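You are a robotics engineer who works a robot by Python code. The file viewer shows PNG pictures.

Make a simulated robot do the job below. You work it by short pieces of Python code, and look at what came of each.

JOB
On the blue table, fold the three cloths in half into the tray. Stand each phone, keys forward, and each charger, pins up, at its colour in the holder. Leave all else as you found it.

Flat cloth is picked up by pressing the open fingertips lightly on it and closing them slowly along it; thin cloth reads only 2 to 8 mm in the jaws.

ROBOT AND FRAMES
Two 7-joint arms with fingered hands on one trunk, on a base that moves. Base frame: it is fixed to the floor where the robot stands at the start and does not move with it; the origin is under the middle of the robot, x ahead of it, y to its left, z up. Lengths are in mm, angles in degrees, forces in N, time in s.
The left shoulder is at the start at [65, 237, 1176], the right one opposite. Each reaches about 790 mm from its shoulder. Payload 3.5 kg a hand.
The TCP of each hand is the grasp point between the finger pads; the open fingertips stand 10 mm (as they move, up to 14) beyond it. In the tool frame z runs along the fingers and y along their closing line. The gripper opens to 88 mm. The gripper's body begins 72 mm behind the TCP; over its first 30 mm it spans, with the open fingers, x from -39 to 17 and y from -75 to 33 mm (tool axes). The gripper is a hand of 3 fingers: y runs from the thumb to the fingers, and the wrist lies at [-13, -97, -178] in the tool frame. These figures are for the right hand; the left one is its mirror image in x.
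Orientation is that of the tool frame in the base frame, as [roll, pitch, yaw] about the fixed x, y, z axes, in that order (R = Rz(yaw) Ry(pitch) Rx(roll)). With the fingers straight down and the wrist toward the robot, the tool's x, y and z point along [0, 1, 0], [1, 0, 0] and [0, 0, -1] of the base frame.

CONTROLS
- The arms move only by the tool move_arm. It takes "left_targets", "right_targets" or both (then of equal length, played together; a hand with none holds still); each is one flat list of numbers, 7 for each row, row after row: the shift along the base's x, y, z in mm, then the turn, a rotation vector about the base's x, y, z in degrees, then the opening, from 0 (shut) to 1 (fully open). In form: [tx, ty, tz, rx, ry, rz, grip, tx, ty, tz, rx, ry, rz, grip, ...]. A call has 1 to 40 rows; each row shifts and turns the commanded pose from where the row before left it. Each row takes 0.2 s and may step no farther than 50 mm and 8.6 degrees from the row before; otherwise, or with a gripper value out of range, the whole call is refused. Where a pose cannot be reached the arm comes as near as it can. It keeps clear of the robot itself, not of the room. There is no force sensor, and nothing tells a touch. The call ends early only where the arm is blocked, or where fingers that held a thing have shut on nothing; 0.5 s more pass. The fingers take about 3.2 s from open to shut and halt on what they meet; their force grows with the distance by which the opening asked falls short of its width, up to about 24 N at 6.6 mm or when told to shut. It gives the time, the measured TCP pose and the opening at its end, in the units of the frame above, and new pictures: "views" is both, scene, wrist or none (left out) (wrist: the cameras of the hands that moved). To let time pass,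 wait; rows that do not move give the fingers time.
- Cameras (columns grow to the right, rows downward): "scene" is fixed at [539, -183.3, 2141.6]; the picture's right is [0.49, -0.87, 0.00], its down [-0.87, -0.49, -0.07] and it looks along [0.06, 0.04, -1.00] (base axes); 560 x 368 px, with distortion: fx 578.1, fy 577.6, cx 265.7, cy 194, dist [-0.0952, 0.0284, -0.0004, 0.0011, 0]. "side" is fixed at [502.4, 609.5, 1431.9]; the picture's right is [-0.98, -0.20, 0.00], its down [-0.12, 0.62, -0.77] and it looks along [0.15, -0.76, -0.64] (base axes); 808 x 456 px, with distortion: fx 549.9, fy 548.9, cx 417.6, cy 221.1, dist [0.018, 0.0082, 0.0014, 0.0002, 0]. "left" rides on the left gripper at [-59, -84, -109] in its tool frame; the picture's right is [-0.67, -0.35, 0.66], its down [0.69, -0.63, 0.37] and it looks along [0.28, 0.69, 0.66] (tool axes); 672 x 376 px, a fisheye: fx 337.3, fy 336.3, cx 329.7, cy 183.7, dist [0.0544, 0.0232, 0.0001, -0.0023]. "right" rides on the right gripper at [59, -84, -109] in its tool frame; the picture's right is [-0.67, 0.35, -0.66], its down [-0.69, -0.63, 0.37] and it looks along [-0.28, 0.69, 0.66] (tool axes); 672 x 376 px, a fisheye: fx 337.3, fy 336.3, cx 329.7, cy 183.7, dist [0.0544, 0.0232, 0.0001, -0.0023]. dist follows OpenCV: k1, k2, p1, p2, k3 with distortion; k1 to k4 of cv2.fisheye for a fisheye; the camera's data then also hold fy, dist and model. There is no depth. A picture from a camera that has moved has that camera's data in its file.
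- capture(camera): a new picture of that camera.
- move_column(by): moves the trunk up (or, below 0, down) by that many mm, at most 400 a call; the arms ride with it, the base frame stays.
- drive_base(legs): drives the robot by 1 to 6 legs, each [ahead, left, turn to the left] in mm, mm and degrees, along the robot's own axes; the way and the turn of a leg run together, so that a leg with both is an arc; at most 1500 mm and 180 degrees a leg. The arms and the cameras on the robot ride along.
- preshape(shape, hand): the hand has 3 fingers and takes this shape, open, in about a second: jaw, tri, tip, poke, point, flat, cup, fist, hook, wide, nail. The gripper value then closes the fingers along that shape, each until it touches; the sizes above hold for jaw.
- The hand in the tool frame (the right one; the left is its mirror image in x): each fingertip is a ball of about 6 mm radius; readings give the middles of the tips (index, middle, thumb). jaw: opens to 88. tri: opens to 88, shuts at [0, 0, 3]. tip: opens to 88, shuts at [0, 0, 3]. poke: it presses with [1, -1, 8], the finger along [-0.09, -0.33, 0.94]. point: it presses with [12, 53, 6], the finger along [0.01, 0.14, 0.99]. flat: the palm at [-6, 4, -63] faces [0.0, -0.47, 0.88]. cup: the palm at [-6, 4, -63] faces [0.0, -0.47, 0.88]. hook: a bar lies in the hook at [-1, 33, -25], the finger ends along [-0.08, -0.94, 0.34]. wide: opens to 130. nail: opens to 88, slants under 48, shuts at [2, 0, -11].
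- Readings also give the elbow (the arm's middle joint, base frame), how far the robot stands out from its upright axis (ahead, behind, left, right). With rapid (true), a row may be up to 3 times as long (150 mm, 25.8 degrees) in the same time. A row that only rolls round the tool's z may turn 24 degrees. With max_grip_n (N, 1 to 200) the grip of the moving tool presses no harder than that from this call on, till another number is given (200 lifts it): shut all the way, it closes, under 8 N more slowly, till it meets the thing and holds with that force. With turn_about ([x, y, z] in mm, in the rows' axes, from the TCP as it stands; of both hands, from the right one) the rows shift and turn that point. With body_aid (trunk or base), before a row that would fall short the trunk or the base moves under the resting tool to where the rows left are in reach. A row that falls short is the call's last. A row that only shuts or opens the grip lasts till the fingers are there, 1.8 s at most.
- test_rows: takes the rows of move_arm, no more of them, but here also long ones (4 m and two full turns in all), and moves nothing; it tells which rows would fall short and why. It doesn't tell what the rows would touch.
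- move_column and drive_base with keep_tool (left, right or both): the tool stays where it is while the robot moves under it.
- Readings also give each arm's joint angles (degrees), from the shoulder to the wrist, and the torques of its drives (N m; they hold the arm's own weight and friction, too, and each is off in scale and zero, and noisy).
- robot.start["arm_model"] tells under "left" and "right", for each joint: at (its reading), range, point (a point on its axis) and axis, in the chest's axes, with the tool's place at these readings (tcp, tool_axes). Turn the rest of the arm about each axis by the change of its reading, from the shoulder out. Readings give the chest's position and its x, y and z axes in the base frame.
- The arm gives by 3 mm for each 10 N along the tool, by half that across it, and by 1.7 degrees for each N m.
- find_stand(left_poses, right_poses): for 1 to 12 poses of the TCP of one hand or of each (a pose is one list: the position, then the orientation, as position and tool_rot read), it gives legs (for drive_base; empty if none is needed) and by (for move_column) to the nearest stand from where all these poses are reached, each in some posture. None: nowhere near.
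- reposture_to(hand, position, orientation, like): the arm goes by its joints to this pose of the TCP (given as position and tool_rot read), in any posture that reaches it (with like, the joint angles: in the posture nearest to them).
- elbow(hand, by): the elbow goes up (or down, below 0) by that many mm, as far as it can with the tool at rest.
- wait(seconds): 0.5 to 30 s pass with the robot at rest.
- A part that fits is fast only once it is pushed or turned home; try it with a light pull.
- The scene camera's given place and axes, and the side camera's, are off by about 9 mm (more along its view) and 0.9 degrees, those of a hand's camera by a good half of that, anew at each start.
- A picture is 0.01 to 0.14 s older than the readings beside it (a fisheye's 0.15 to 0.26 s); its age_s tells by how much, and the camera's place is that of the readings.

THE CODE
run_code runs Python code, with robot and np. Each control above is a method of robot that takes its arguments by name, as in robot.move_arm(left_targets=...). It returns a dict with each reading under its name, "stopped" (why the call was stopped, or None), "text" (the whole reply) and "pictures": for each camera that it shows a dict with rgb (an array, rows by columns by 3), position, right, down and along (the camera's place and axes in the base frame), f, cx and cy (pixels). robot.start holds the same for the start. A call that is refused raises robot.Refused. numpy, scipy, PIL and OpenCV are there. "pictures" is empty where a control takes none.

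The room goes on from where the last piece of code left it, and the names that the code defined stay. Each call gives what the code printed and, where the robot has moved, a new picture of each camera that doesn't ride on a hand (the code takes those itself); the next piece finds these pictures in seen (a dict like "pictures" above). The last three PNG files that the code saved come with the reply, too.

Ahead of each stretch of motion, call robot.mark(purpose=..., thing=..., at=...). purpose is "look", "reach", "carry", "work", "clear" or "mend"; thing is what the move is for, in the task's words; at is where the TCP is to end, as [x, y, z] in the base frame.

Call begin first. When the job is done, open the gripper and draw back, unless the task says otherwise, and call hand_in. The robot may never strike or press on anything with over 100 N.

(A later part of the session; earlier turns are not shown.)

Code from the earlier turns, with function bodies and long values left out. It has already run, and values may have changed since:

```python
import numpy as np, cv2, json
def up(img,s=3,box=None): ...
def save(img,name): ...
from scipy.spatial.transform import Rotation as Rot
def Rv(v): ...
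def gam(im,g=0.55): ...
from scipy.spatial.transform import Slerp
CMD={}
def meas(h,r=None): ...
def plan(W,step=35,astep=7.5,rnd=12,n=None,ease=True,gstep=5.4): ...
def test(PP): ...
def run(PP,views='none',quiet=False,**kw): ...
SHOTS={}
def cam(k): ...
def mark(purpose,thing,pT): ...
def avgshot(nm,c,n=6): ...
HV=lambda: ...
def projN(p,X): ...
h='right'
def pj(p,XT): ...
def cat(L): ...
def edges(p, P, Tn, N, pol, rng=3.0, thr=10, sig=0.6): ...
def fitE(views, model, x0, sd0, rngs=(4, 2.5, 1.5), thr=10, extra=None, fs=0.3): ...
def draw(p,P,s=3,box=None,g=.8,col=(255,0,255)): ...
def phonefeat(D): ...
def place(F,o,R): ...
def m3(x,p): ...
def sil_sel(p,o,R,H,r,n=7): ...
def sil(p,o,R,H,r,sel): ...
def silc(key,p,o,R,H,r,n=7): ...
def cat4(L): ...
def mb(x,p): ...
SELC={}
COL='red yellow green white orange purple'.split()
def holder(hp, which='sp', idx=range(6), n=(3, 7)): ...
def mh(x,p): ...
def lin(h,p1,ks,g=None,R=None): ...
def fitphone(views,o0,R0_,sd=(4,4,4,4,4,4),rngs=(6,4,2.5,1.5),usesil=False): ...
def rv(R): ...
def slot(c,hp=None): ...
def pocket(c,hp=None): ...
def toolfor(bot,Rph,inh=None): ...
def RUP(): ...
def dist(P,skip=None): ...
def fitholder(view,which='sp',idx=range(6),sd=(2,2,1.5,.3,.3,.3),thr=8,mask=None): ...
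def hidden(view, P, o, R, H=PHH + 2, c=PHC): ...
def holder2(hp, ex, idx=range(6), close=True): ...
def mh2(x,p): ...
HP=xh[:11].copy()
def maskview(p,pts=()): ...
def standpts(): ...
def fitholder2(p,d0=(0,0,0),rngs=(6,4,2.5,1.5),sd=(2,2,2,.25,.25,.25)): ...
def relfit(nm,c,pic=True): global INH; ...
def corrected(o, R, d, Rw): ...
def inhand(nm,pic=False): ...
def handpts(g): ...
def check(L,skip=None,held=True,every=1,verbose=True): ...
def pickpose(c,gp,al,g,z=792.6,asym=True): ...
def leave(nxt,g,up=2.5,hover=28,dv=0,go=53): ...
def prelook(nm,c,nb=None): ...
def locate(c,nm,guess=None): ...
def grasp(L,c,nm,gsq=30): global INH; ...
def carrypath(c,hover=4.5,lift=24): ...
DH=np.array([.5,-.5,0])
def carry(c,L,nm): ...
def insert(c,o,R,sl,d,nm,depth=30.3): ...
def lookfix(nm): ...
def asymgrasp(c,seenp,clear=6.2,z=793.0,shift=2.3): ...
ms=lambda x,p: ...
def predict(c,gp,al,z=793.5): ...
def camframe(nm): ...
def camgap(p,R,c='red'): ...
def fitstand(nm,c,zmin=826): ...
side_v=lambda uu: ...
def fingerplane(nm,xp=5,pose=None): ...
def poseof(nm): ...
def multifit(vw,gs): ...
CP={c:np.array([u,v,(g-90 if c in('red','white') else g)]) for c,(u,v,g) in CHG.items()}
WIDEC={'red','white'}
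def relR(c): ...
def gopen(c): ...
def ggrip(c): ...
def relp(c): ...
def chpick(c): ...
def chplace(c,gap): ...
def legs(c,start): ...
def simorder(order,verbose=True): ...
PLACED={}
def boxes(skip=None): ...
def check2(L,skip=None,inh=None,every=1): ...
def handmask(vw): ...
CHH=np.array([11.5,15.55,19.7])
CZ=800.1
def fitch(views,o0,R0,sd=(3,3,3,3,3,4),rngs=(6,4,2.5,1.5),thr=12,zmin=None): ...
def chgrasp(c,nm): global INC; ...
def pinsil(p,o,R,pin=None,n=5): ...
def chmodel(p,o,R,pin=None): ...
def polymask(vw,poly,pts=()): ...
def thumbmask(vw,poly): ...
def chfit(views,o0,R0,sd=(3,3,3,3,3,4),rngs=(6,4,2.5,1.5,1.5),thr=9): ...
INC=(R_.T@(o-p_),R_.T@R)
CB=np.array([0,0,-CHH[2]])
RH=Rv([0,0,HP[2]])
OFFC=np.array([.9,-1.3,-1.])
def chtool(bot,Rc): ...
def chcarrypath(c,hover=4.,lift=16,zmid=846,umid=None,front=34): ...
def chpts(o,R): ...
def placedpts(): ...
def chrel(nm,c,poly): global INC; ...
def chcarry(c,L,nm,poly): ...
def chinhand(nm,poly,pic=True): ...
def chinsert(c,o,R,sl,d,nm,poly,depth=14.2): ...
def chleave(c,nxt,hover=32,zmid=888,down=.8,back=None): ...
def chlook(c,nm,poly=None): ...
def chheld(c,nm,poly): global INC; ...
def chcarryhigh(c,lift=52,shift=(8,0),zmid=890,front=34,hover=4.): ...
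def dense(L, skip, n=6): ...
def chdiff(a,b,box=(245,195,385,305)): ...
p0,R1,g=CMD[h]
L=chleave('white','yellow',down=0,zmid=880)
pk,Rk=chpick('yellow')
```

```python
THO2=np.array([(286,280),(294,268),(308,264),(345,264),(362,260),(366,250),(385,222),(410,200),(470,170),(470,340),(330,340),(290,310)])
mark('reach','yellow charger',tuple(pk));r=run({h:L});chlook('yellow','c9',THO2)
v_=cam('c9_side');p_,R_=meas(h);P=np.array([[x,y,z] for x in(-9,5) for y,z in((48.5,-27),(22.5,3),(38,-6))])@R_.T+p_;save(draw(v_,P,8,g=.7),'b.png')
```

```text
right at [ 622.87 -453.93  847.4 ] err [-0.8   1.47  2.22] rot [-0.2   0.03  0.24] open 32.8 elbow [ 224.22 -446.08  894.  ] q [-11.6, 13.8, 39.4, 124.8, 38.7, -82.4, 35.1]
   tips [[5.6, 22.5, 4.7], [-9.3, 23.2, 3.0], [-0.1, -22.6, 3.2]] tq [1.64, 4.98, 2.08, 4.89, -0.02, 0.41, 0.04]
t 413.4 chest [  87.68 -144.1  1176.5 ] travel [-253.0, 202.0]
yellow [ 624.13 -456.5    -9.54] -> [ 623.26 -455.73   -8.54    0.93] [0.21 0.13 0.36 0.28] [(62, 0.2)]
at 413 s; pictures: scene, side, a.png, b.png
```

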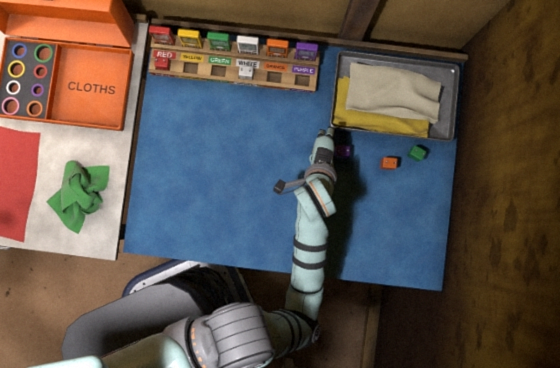

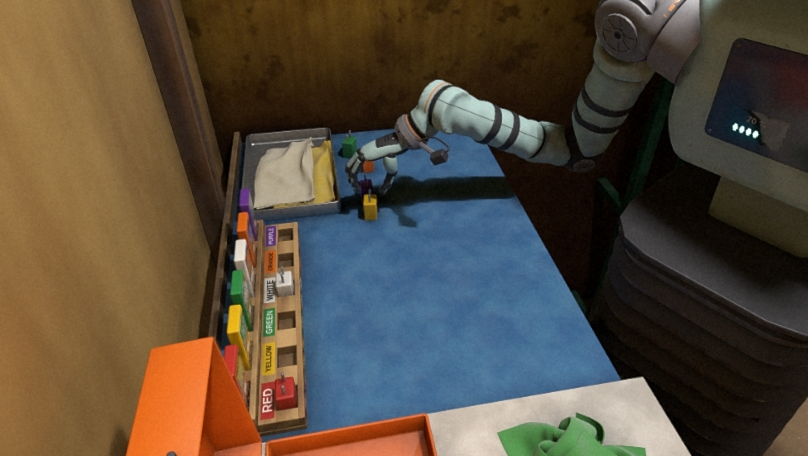

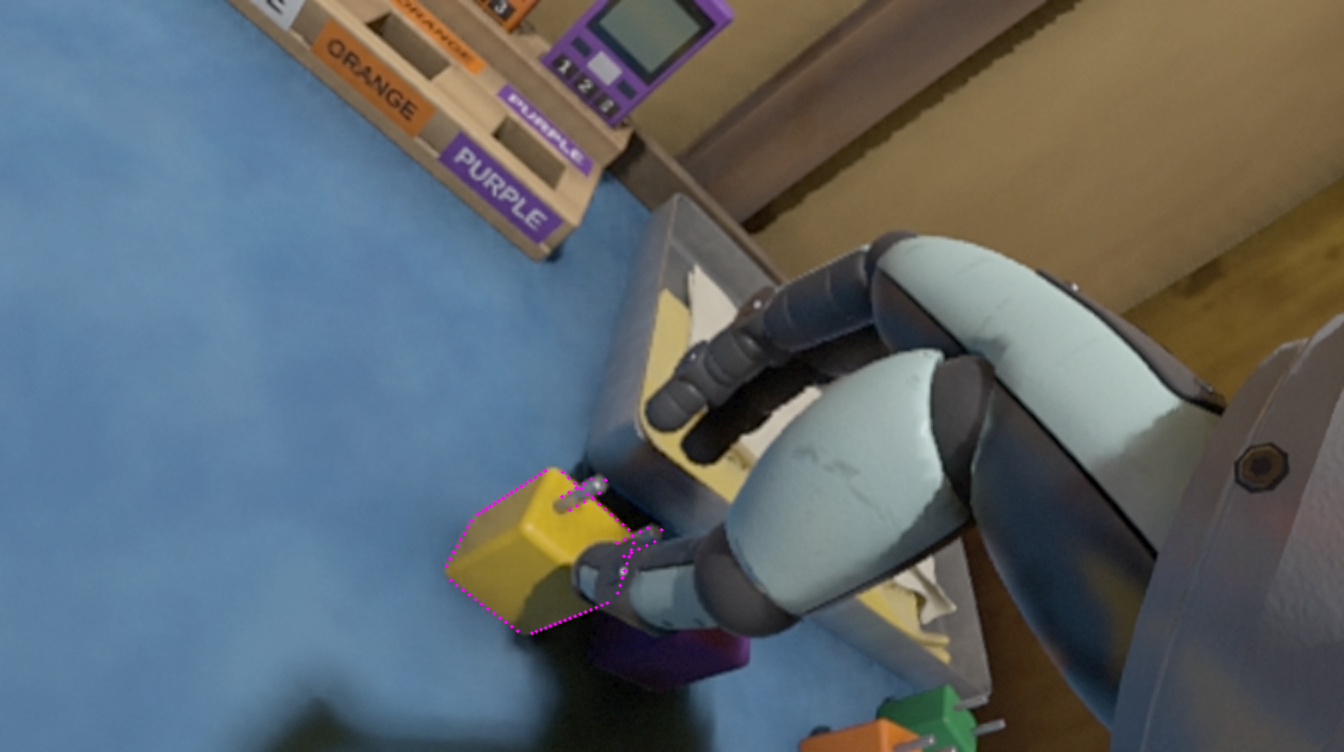

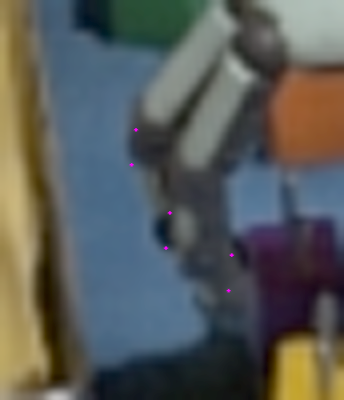

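```python
CP['yellow']=np.array([623.6,-456.0,-8.9])
r=chgrasp('yellow','c10')
vw=cam('c10_right');SELC.clear();u,v,g=CP['yellow']
save(draw(vw,chmodel(vw,np.array([u,v,CZ]),Rv([0,0,g]))[0],4,box=(220,120,460,330),g=.7),'a.png')
save(gam(up(SHOTS['c10_side']['rgb'][140:230,330:420],9),.7),'b.png')
```

```text
right at [ 623.45 -455.15  812.6 ] err [-0.41  1.09  1.41] rot [-0.16 -0.38  0.  ] open 21.2 elbow [ 211.31 -440.68  893.  ] q [-13.1, 11.9, 37.4, 119.8, 34.3, -72.6, 30.7]
   tips [[6.0, 16.0, 2.9], [-8.9, 16.7, 2.1], [0.4, -14.8, 1.4]] tq [1.13, 5.2, 2.05, 5.38, 0.01, 0.45, 0.08]
t 416.1 chest [  87.68 -144.1  1176.5 ] travel [-253.0, 202.0]
at 416 s; pictures: scene, side, a.png, b.png
```

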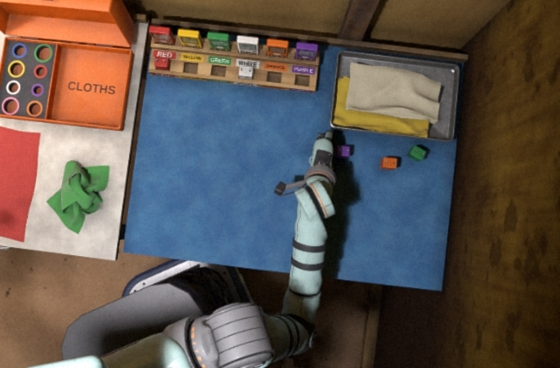

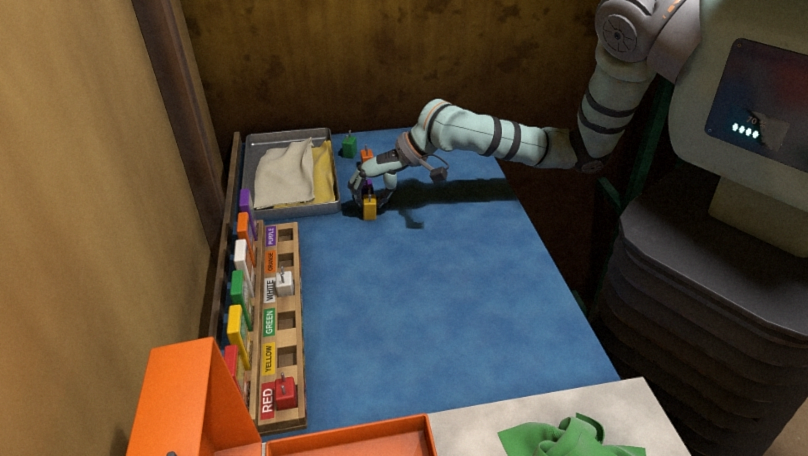

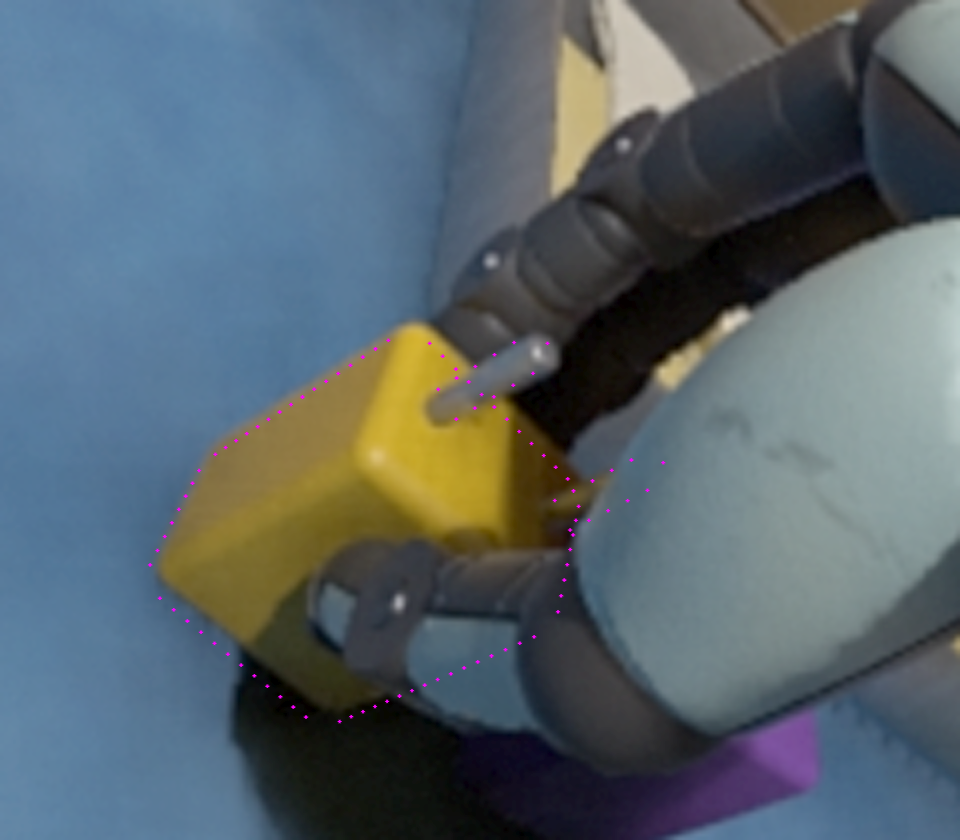

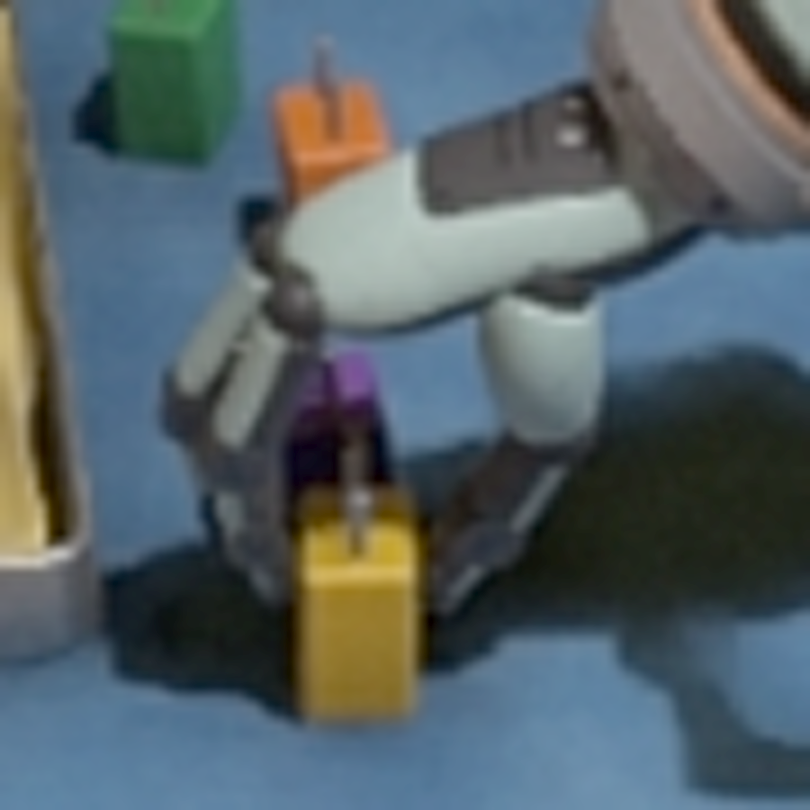

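```python
THN=np.array([(295,270),(299,261),(308,254),(326,253),(333,257),(362,255),(368,240),(385,218),(410,198),(470,170),(470,340),(335,310),(315,294),(300,282)])
o,R=chheld('yellow','c10',THN)
v_=cam('c10_side');SELC.clear();x,s,res=fitE([v_],lambda x,p:silc('x',p,o+x[:3],Rv(x[3:])@R,CHH,2,n=3),np.zeros(6),(2,.5,1,.3,2,.3),rngs=(2,1.5),thr=12);print('side',x,res)
L=chcarrypath('yellow',front=40,zmid=848);check2(L,'ch_yellow',INC);print(dense(L,'ch_yellow'));test({h:L})
```

```text
yellow [ 624.86 -456.04  801.25] [ 0.07 -3.4   2.24] [0.27 0.17 0.26 0.22 0.31 0.36] [(49, 0.07)]
in hand [-0.64 -0.94 11.41]
side [ 0.71  0.08 -0.61  0.    0.41  0.02] [(49, 0.1)]
[ 624. -456.  816.] 14 e 0 m 25 el [ 215. -442.  893.] obj (4, 'table') hand (18, 'ch_purple') cam (115, 'table') arm (91, 'table')
[ 626. -450.  825.] 14 e 0 m 23 el [ 220. -440.  891.] obj (14, 'table') hand (24, 'ch_purple') cam (125, 'table') arm (92, 'table')
[ 635. -424.  834.] 14 e 0 m 22 el [ 235. -423.  885.] obj (22, 'table') hand (43, 'table') cam (134, 'table') arm (84, 'table')
[ 646. -389.  842.] 14 e 0 m 21 el [ 254. -400.  879.] obj (30, 'table') hand (50, 'table') cam (142, 'table') arm (74, 'table')
[ 657. -354.  849.] 14 e 0 m 21 el [ 273. -375.  875.] obj (38, 'table') hand (58, 'table') cam (150, 'table') arm (63, 'table')
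[ 669. -319.  857.] 14 e 0 m 23 el [ 291. -350.  875.] obj (45, 'table') hand (65, 'table') cam (158, 'table') arm (55, 'table')
[ 682. -284.  861.] 14 e 0 m 25 el [ 307. -327.  877.] obj (49, 'table') hand (70, 'table') cam (163, 'table') arm (52, 'table')
[ 696. -249.  860.] 14 e 0 m 26 el [ 322. -308.  882.] obj (49, 'table') hand (62, 'pin_white') cam (163, 'table') arm (54, 'table')
[ 710. -214.  859.] 14 e 0 m 25 el [ 338. -290.  888.] obj (41, 'front') hand (54, 'ch_white') cam (162, 'table') arm (60, 'table')
[ 724. -179.  857.] 14 e 0 m 25 el [ 354. -273.  896.] obj (29, 'front') hand (48, 'front') cam (151, 'box') arm (68, 'table')
[ 739. -149.  856.] 14 e 0 m 25 el [ 370. -258.  906.] obj (19, 'front') hand (42, 'front') cam (131, 'box') arm (78, 'table')
[ 757. -136.  852.] 14 e 0 m 26 el [ 387. -254.  915.] obj (14, 'front') hand (26, 'st_yellow') cam (121, 'box') arm (87, 'table')
[ 774. -134.  847.] 14 e 0 m 29 el [ 401. -256.  922.] obj (9, 'front') hand (9, 'st_yellow') cam (116, 'box') arm (94, 'table')
[ 781. -133.  843.] 14 e 0 m 30 el [ 406. -258.  925.] obj (5, 'front') hand (2, 'st_yellow') cam (112, 'box') arm (97, 'table')
[ 782. -133.  841.] 14 e 0 m 30 el [ 407. -259.  926.] obj (3, 'front') hand (1, 'st_yellow') cam (110, 'box') arm (98, 'table')
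[ 782. -133.  841.] 14 e 0 m 30 el [ 407. -259.  926.] obj (3, 'front') hand (1, 'st_yellow') cam (110, 'box') arm (98, 'table')
(1000000000.0, '')
TEST 16 rows: ['every row is in reach']
at 416 s; pictures: scene, side, a.png
```

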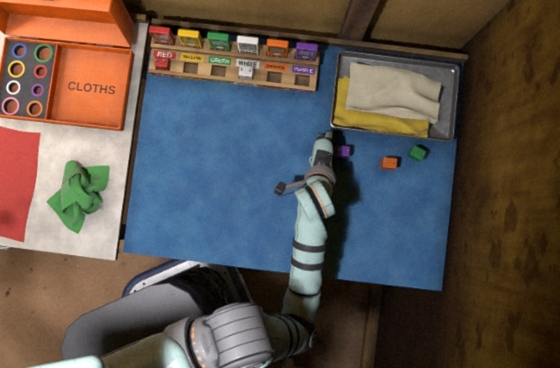

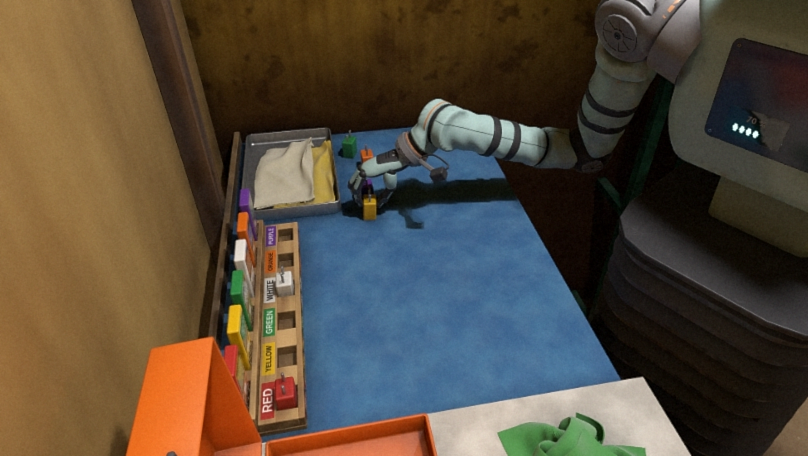

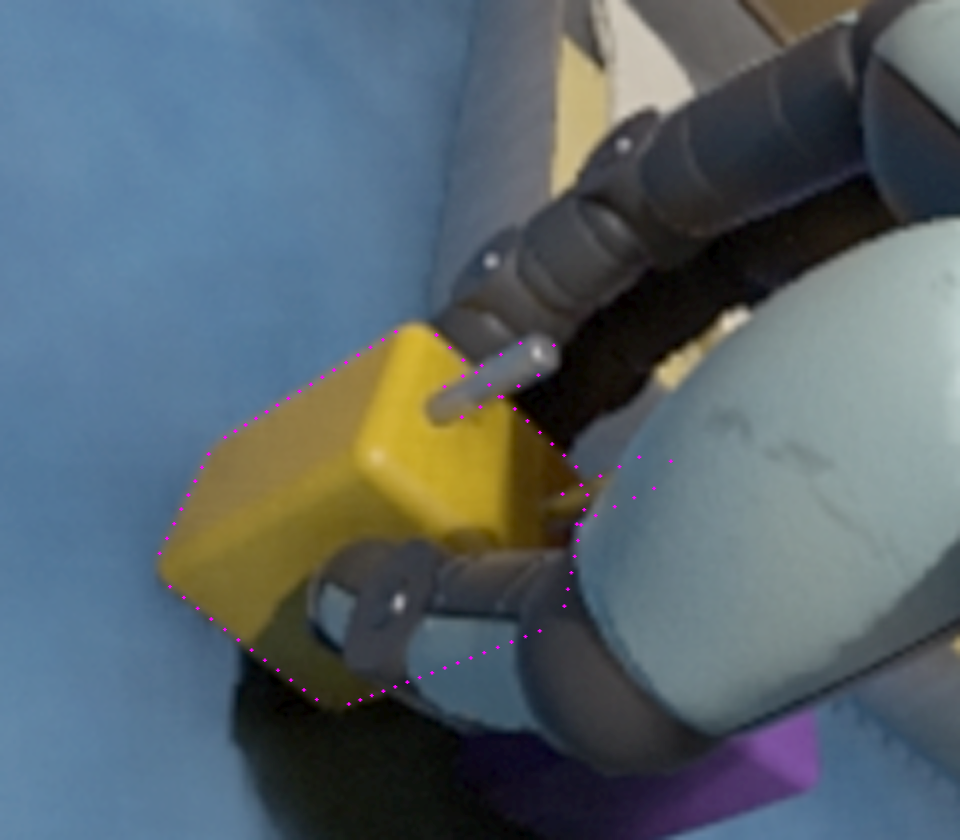

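```python
RC=RH
def chcarrypath(c,hover=4.,lift=16,zmid=846,umid=None,front=34,lean=0):
    pt,Rt=chtool(pocket(c)+OFFC+[0,0,hover],Rv([0,lean,0])@RH);p0,R0_,g=CMD[h];Rm=Slerp([0,1],Rot.from_matrix([R0_,Rt]))
    W=[(p0+[0,0,lift],R0_,g),((umid or .5*(p0[0]+pt[0]-front)-6,.5*(p0[1]+pt[1]),zmid+14),Rm(.52).as_matrix(),g),(pt+[-front,-4,15],Rm(.97).as_matrix(),g),(pt+[-5,0,6],Rt,g),(pt,Rt,g)]
    L=plan({h:W},step=[12,38,38,18,6],astep=7.8)[h];return L+[L[-1]]
L=chcarrypath('yellow',front=42,zmid=848,lean=-3.4,hover=4.5);check2(L[-5:],'ch_yellow',INC)
o,R,sl=chcarry('yellow',L,'c11',THN)
```

```text
[ 760. -135.  851.] 14 e 0 m 23 el [ 374. -242.  912.] obj (13, 'front') hand (25, 'st_yellow') cam (114, 'box') arm (84, 'table')
[ 773. -134.  847.] 14 e 0 m 24 el [ 385. -244.  917.] obj (8, 'front') hand (12, 'st_yellow') cam (110, 'box') arm (89, 'table')
[ 779. -133.  843.] 14 e 0 m 25 el [ 389. -245.  919.] obj (4, 'front') hand (7, 'st_yellow') cam (107, 'box') arm (91, 'table')
[ 780. -133.  841.] 14 e 0 m 25 el [ 390. -246.  919.] obj (2, 'front') hand (5, 'st_yellow') cam (106, 'box') arm (91, 'table')
[ 780. -133.  841.] 14 e 0 m 25 el [ 390. -246.  919.] obj (2, 'front') hand (5, 'st_yellow') cam (106, 'box') arm (91, 'table')
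right at [ 779.6  -131.87  843.  ] err [-0.38  1.42  1.81] rot [-0.12 -0.3   0.02] open 20.6 elbow [ 418.5  -302.97  924.  ] q [31.6, 15.9, 1.2, 86.0, 9.5, -84.5, 64.1]
   tips [[2.7, 16.6, 3.0], [-8.9, 16.7, 2.1], [-1.6, -14.0, 1.6]] tq [10.91, 3.17, 1.5, 5.67, -0.26, 0.4, 0.11]
t 419.6 chest [  88.82 -142.95 1176.4 ] travel [-253.0, 202.0]
moved in hand [-0.48 -1.75 -1.33] [-1.11 -2.03 -1.11] [(44, 0.12)]
foot [ 781.1  -133.45  812.98] turn [-1.26 -5.72 -1.05] | holder shift [ 0.37  0.16 -0.32 -0.   -0.14 -0.04] [(51, 0.19)] pocket seen [ 782.37 -132.63  806.63] 
  -> pocket-foot [ 1.27  0.82 -6.35]
   side pocket-foot [-1.47 -0.05 -6.2 ] [0.18 0.46 0.52] [(32, 0.32)]
   scene pocket-foot [ 3.97  0.35 -6.35] [0.52 0.81 0.5 ] [(16, 0.36)]
at 420 s; pictures: scene, side, b.png, a.png
```

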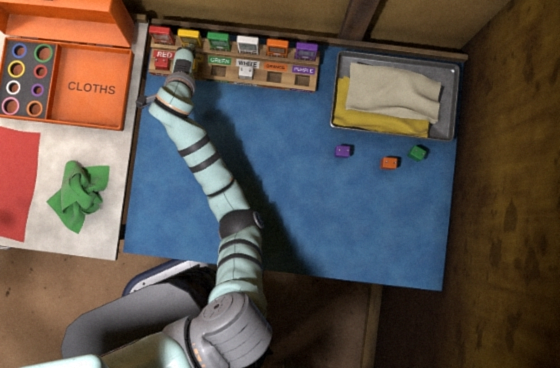

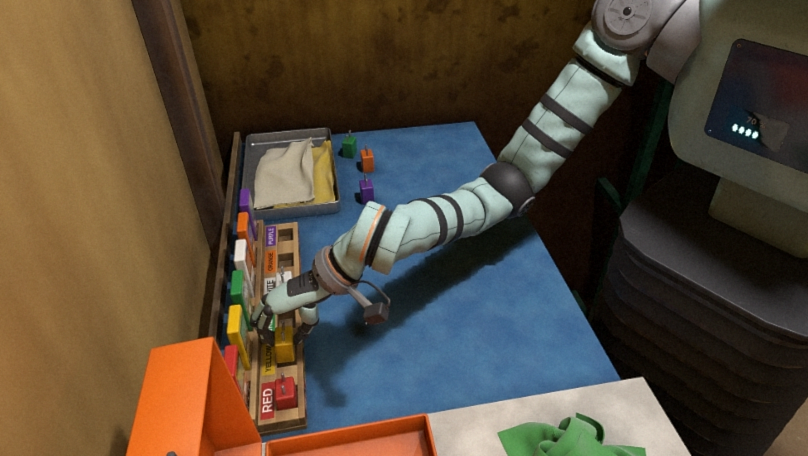

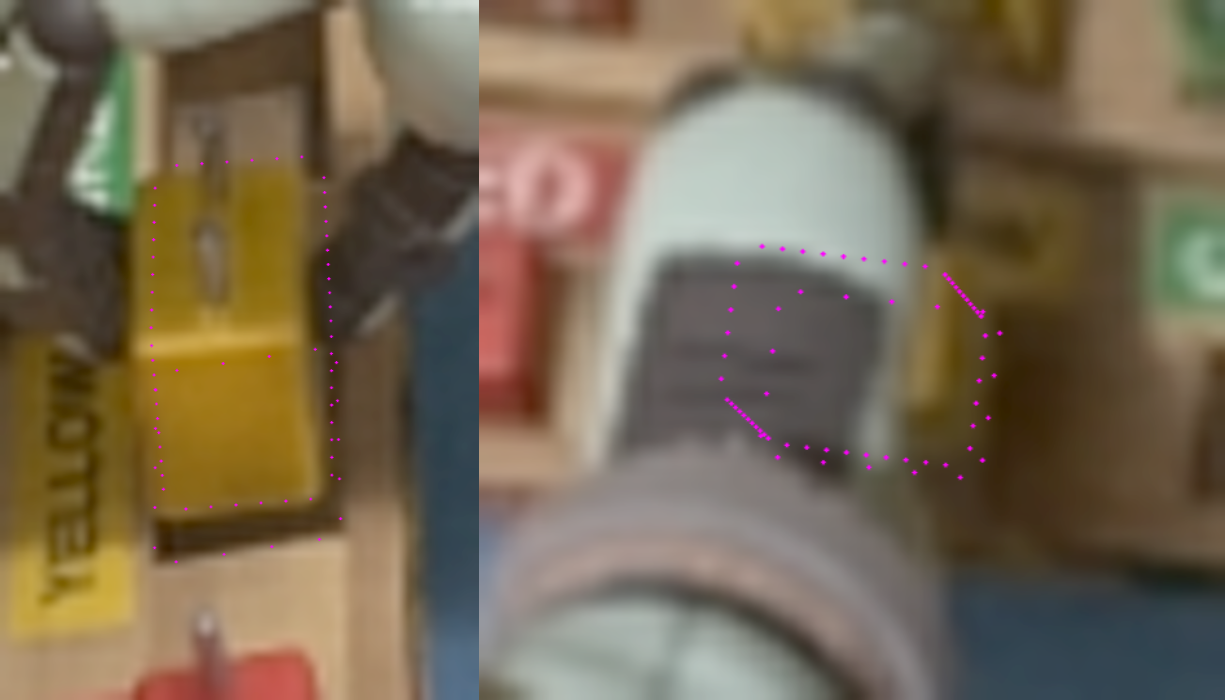

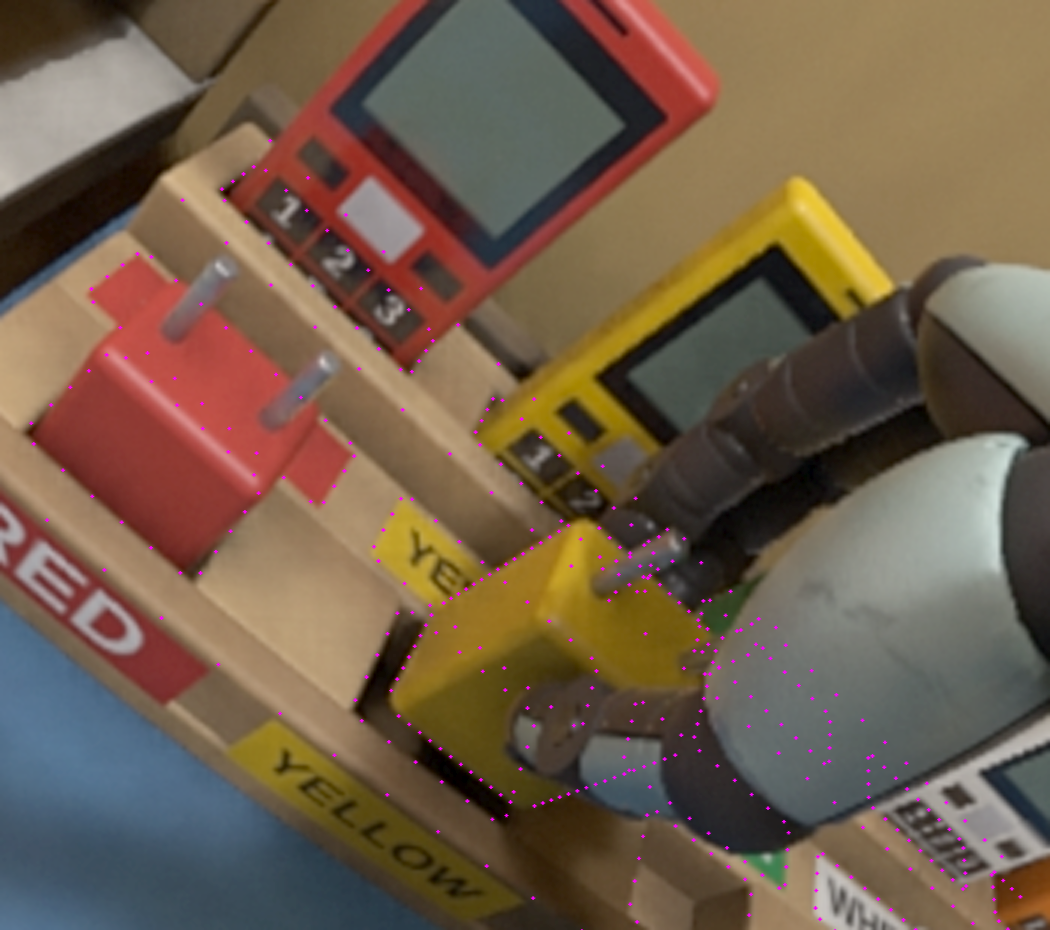

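```python
def chjoint(nm,c,poly,o,R,useside=True):
    global INC
    p_,R_=meas(h);vw=cam(nm+'_right');polymask(vw,poly,[chpts(o,R)]+standpts()+placedpts())
    d,s2,res2,f,Q=fitholder2(vw,DH);thumbmask(vw,poly);v_=cam(nm+'_side');Qd=Rv(d[3:])
    o0=o+(pocket(c)-f(pocket(c)))
    for it in range(2):
        SELC.clear()
        def m(x,p):
            oo,RR=o0+x[:3],Rv(x[3:6])@R
            if p['model']=='fisheye':
                F=chmodel(p,f(oo),Qd@RR);return (F[0]+F[2]*x[6],)+F[1:]
            F=silc('x',p,oo,RR,CHH,2,n=2.5);return (F[0]+F[2]*x[7],)+F[1:]
        x,s,res=fitE([vw,v_],m,np.zeros(8),(3,3,3,3,3,3,.25,.3),rngs=(3,2,1.5) if it==0 else (1.5,1.5),thr=10);Pm=[m(x,p)[0] for p in(vw,v_)];o0,R=o0+x[:3],Rv(x[3:6])@R
    foot=o0+R@CB;print('joint: pocket-foot',pocket(c)-foot,'turn',rv(R@RH.T),'swell',x[6:],'sd',s[:6],res)
    ot,Rt=f(o0),Qd@R;new=(R_.T@(ot-p_),R_.T@Rt);print('in hand',new[0]);INC=new
    a=draw(vw,Pm[0],6,g=.7);b=draw(v_,np.vstack([Pm[1],holder(HP,'p',[COL.index(c)])[0]]),12,g=.7)
    save(np.hstack([cv2.resize(im,(int(im.shape[1]*700/im.shape[0]),700)) for im in(a,b)]),'b.png')
    return ot,Rt,f(pocket(c))
o,R,sl=chjoint('c11','yellow',THN,o,R)
v_=cam('c11_side');p_,R_=meas(h);P=np.array([[x,46.5,-27] for x in(-9,5)])@R_.T+p_;print(P);save(draw(v_,P,8,box=(215,280,320,380),g=.7),'a.png')
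```

```text
joint: pocket-foot [-2.09  2.87 -3.37] turn [-1.35 -6.26  0.01] swell [0.66 0.1 ] sd [0.12 0.13 0.16 0.25 0.47 0.36] [(38, 0.12), (47, 0.16)]
in hand [-3.01 -0.24 13.72]
[[ 818.62 -142.38  879.59]
 [ 819.21 -128.4   879.54]]
at 420 s; pictures: b.png, a.png
```

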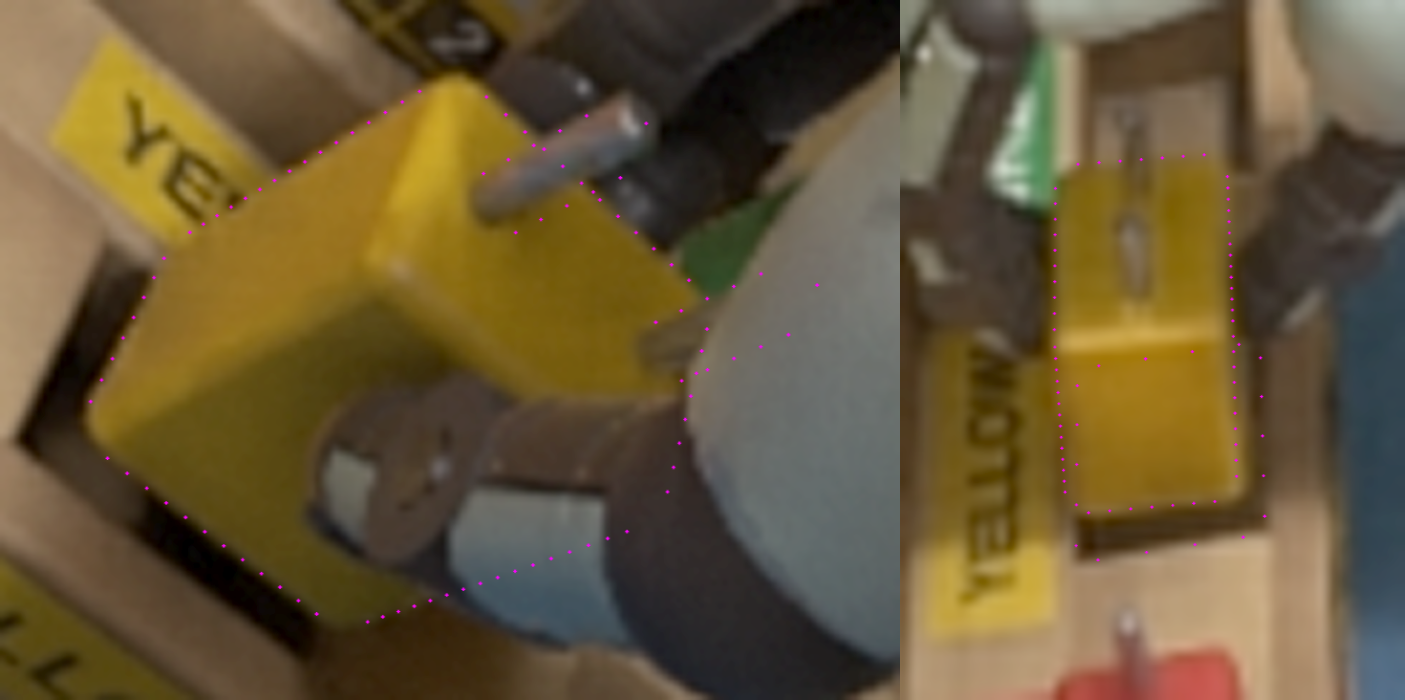

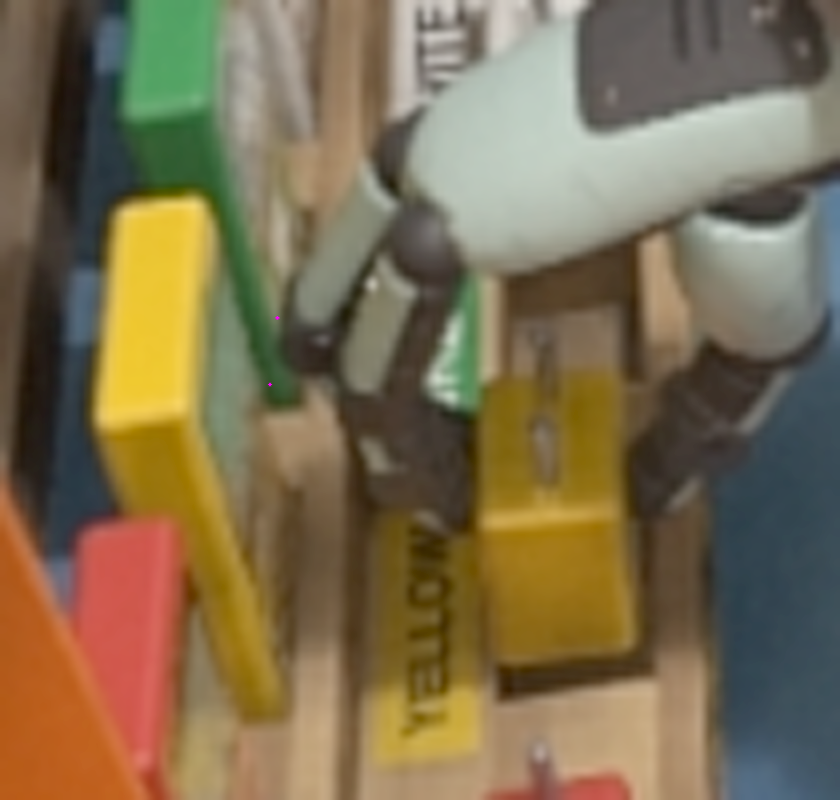

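```python
def chstage1(o,R,d,gap,lean,nm,prev,first=5):
    foot=o+R@CB;p0,R0_,g=CMD[h];Q=Rv([0,lean,0])@RH@R.T;p1=foot+[d[0],d[1],0]+Q@(p0-foot);R1=Q@R0_
    r=run({h:[(p1+[0,0,-max(0,gap-3)],R1,g),(p1+[0,0,-gap+1],R1,g),(p1+[0,0,-gap-first*.4],R1,g),(p1+[0,0,-gap-first*.9],R1,g),(p1+[0,0,-gap-first],R1,g)]})
    avgshot(nm,'right',2);avgshot(nm,'side',4);chdiff2(prev,nm)
def chdiff2(a,b,box=(245,185,385,315)):
    A=SHOTS[a+'_right']['rgb'];B=SHOTS[b+'_right']['rgb']
    ia=gam(up(A,4,box),.7);ib=gam(up(B,4,box),.7);mix=np.dstack([ia.mean(2),ib.mean(2),ib.mean(2)]).astype(np.uint8)
    v_=cam(b+'_side');q=pj(v_,meas(h)[0][None])[0].round().astype(int);sd=gam(up(v_['rgb'],10,(q[0]-28,q[1]-20,q[0]+28,q[1]+32)),.7)
    save(np.vstack([np.hstack([ia,ib]),np.hstack([mix,sd])]),'a.png')
chstage1(o,R,(-1.4,1.8),4.3,-2.2,'c12','c11')
```

```text
right at [ 780.88 -130.88  833.9 ] err [0.   1.34 1.72] rot [ 0.21 -0.36 -0.11] open 20.6 elbow [ 423.97 -297.67  928.  ] q [33.1, 15.6, 3.4, 83.1, 13.5, -85.6, 62.7]
   tips [[2.7, 16.6, 3.0], [-8.9, 16.7, 2.1], [-1.6, -14.0, 1.6]] tq [10.83, 4.49, 1.46, 5.8, -0.2, 0.4, 0.07]
t 420.9 chest [  88.95 -142.89 1176.4 ] travel [-253.0, 202.0]
at 421 s; pictures: scene, side, a.png
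```

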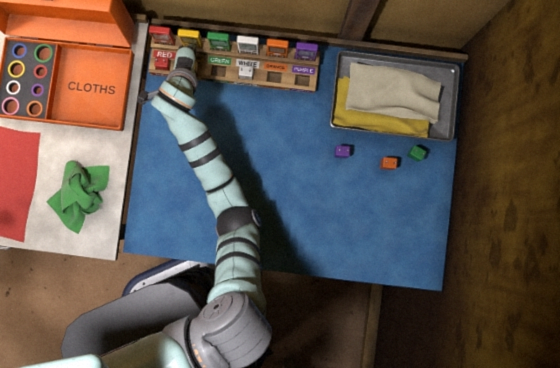

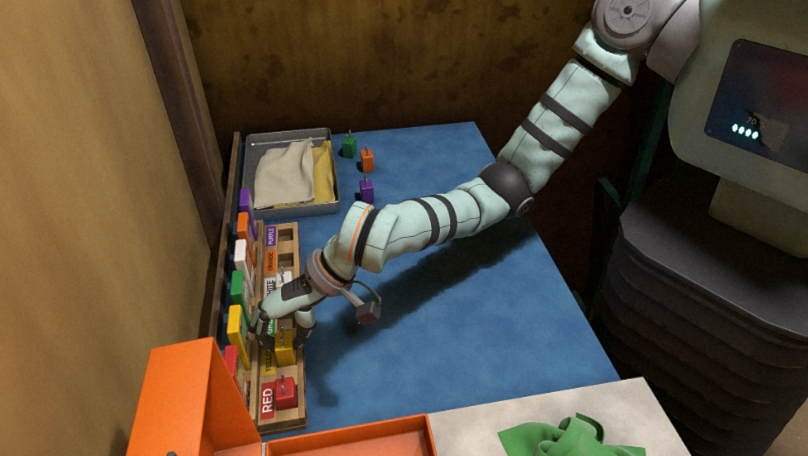

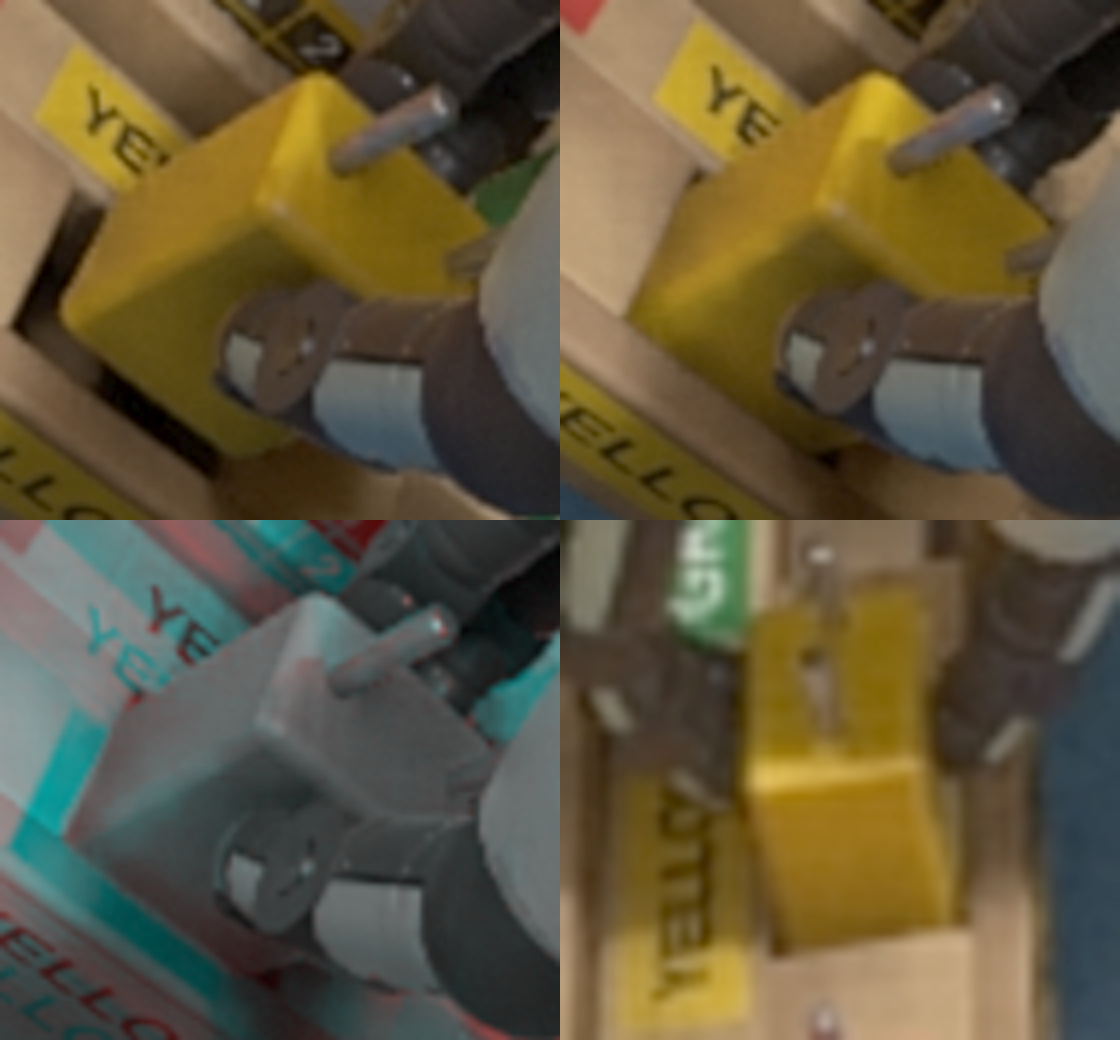

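```python
def chfinish(c,nxt,dz=9.2,zmid=880,hover=32,W=None):
    p0,R0_,g0=CMD[h];go=31. if c not in WIDEC else 41.
    L=[(p0+[0,0,-dz*k],R0_,g0) for k in(.33,.72,.95,1)];p1=L[-1][0]
    L+=[(p1+[-.3*i,0,0],R0_,g) for i,g in enumerate(np.linspace(g0,go,5)[1:])]
    keep=CMD[h];CMD[h]=L[-1]
    W0=[(p1+[-2,0,16],R0_,go),(p1+[-5,0,40],R0_,go)]
    if nxt:
        gn=gopen(nxt);pk,Rk=chpick(nxt);Rm=Slerp([0,1],Rot.from_matrix([R0_,Rk]))
        W0+=[((.5*(p1[0]-30+pk[0]),.5*(p1[1]+pk[1]),zmid),Rm(.52).as_matrix(),.5*(go+gn)),(pk+[3,8,hover+26],Rm(.97).as_matrix(),gn),(pk+[0,0,hover],Rk,gn)];st=[12,22,42,42,15]
    else: W0+=W;st=[12,22]+[40]*len(W)
    L2=plan({h:W0},step=st,astep=7.8)[h];CMD[h]=keep
    return L+L2+([L2[-1]]*2 if nxt else [])
PLACED['yellow']=1
L=chfinish('yellow','purple');check2(L[7:],'ch_yellow');print(len(L));pk,Rk=chpick('purple');test({h:L+[(pk+[0,0,15],Rk,33),(pk,Rk,33)]})
```

```text
[ 780. -132.  823.] 31 e 0 m 39 el [ 424. -300.  928.] obj  hand (3, 'st_yellow') cam (99, 'box') arm (100, 'table')
[ 780. -132.  827.] 31 e 0 m 39 el [ 424. -299.  928.] obj  hand (3, 'st_yellow') cam (103, 'box') arm (100, 'table')
[ 779. -132.  838.] 31 e 0 m 39 el [ 424. -296.  929.] obj  hand (4, 'st_yellow') cam (112, 'box') arm (101, 'table')
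[ 775. -136.  854.] 31 e 0 m 38 el [ 423. -294.  928.] obj  hand (7, 'st_yellow') cam (127, 'box') arm (100, 'table')
[ 764. -157.  865.] 31 e 0 m 38 el [ 412. -306.  920.] obj  hand (19, 'st_yellow') cam (147, 'box') arm (92, 'table')
[ 748. -192.  868.] 31 e 0 m 39 el [ 395. -329.  909.] obj  hand (36, 'st_green') cam (173, 'pin_red') arm (81, 'table')
[ 731. -228.  872.] 32 e 0 m 37 el [ 376. -353.  901.] obj  hand (32, 'pin_white') cam (177, 'table') arm (73, 'table')
[ 714. -264.  875.] 32 e 0 m 31 el [ 357. -378.  896.] obj  hand (47, 'pin_white') cam (179, 'table') arm (68, 'table')
[ 697. -300.  878.] 32 e 0 m 26 el [ 337. -405.  895.] obj  hand (65, 'pin_white') cam (182, 'table') arm (67, 'table')
[ 682. -337.  879.] 32 e 0 m 23 el [ 316. -433.  898.] obj  hand (86, 'front') cam (182, 'table') arm (71, 'table')
[ 669. -374.  877.] 32 e 0 m 22 el [ 294. -463.  906.] obj  hand (84, 'table') cam (179, 'table') arm (83, 'table')
[ 656. -412.  875.] 33 e 0 m 22 el [ 271. -490.  917.] obj  hand (71, 'tray') cam (177, 'table') arm (101, 'table')
[ 644. -450.  874.] 33 e 0 m 23 el [ 248. -513.  931.] obj  hand (44, 'pin_purple') cam (174, 'table') arm (123, 'table')
[ 632. -484.  871.] 33 e 0 m 25 el [ 227. -530.  944.] obj  hand (22, 'pin_purple') cam (162, 'pin_purple') arm (139, 'table')
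[ 626. -501.  862.] 33 e 0 m 27 el [ 216. -533.  948.] obj  hand (18, 'pin_purple') cam (153, 'pin_purple') arm (143, 'table')
[ 624. -506.  850.] 33 e 0 m 29 el [ 212. -530.  946.] obj  hand (13, 'pin_purple') cam (145, 'pin_purple') arm (138, 'table')
[ 624. -507.  845.] 33 e 0 m 29 el [ 210. -529.  945.] obj  hand (11, 'pin_purple') cam (141, 'pin_purple') arm (136, 'table')
[ 624. -507.  845.] 33 e 0 m 29 el [ 210. -529.  945.] obj  hand (11, 'pin_purple') cam (141, 'pin_purple') arm (136, 'table')
[ 624. -507.  845.] 33 e 0 m 29 el [ 210. -529.  945.] obj  hand (11, 'pin_purple') cam (141, 'pin_purple') arm (136, 'table')
26
TEST 28 rows: ['every row is in reach']
at 421 s; pictures: scene, side
```

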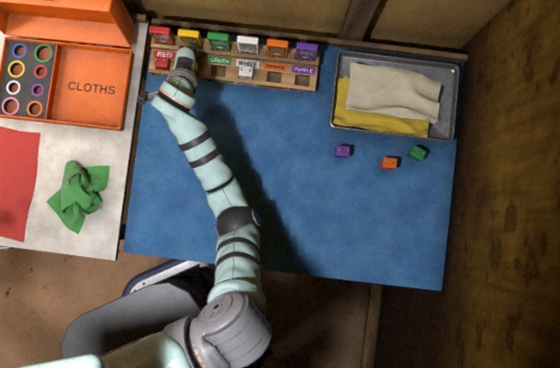

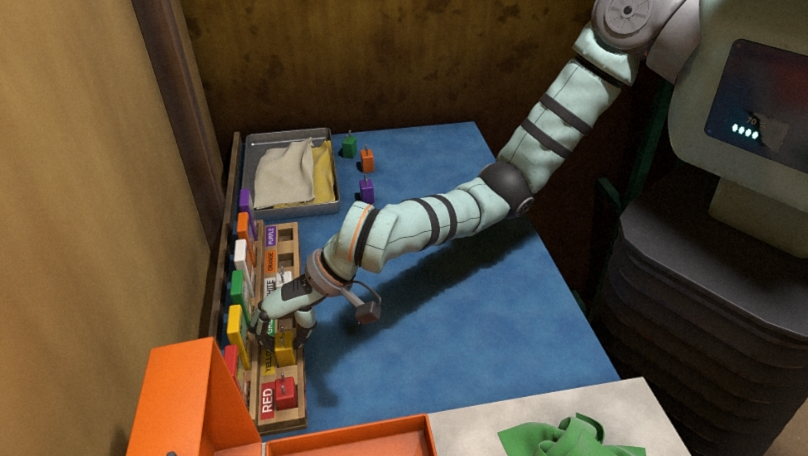

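```python
def chgo(c,nxt,L,nm,poly=THO2):
    r=run({h:L[:4]});ez=meas(h)[0][2]-CMD[h][0][2]
    if ez>3.6: print('NOT HOME',ez);return False
    if nxt:
        mark('reach',nxt+' charger',tuple(chpick(nxt)[0]));r=run({h:L[4:]});chlook(nxt,nm,poly)
    else:
        mark('clear',c+' charger',tuple(L[-1][0]));r=run({h:L[4:]});avgshot(nm,'side',4)
    v_=cam(nm+'_side');q=pj(v_,pocket(c)[None])[0].round().astype(int);save(gam(up(v_['rgb'],7,(q[0]-65,q[1]-60,q[0]+35,q[1]+40)),.7),'b.png');return True
chgo('yellow','purple',L,'c13')
```

```text
right at [ 780.8  -131.07  824.9 ] err [-0.07  1.16  1.92] rot [ 0.21 -0.36 -0.21] open 20.6 elbow [ 422.27 -299.13  927.  ] q [32.7, 15.7, 2.9, 82.0, 12.6, -83.8, 62.9]
   tips [[2.7, 16.6, 3.0], [-8.9, 16.7, 2.1], [-1.6, -14.0, 1.6]] tq [11.1, 3.21, 1.1, 5.49, -0.21, 0.38, 0.09]
t 422.1 chest [  88.85 -142.86 1176.4 ] travel [-253.0, 202.0]
right at [ 623.08 -506.05  846.7 ] err [-0.77  1.12  1.52] rot [ 0.2  -0.09 -0.09] open 33.2 elbow [ 208.88 -524.22  941.  ] q [-22.5, 27.1, 42.0, 115.6, 58.3, -67.3, 20.4]
   tips [[4.7, 21.9, 3.2], [-9.7, 22.2, 2.6], [0.2, -23.5, 1.7]] tq [-0.05, 6.93, 3.96, 4.5, 0.02, 0.42, 0.12]
t 427.0 chest [  87.62 -144.51 1176.5 ] travel [-253.0, 202.0]
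purple [ 624.51 -508.15    2.29] -> [ 623.32 -507.57    2.11    0.72] [0.2  0.14 0.37 0.25] [(33, 0.12)]
at 427 s; pictures: scene, side, a.png, b.png
```

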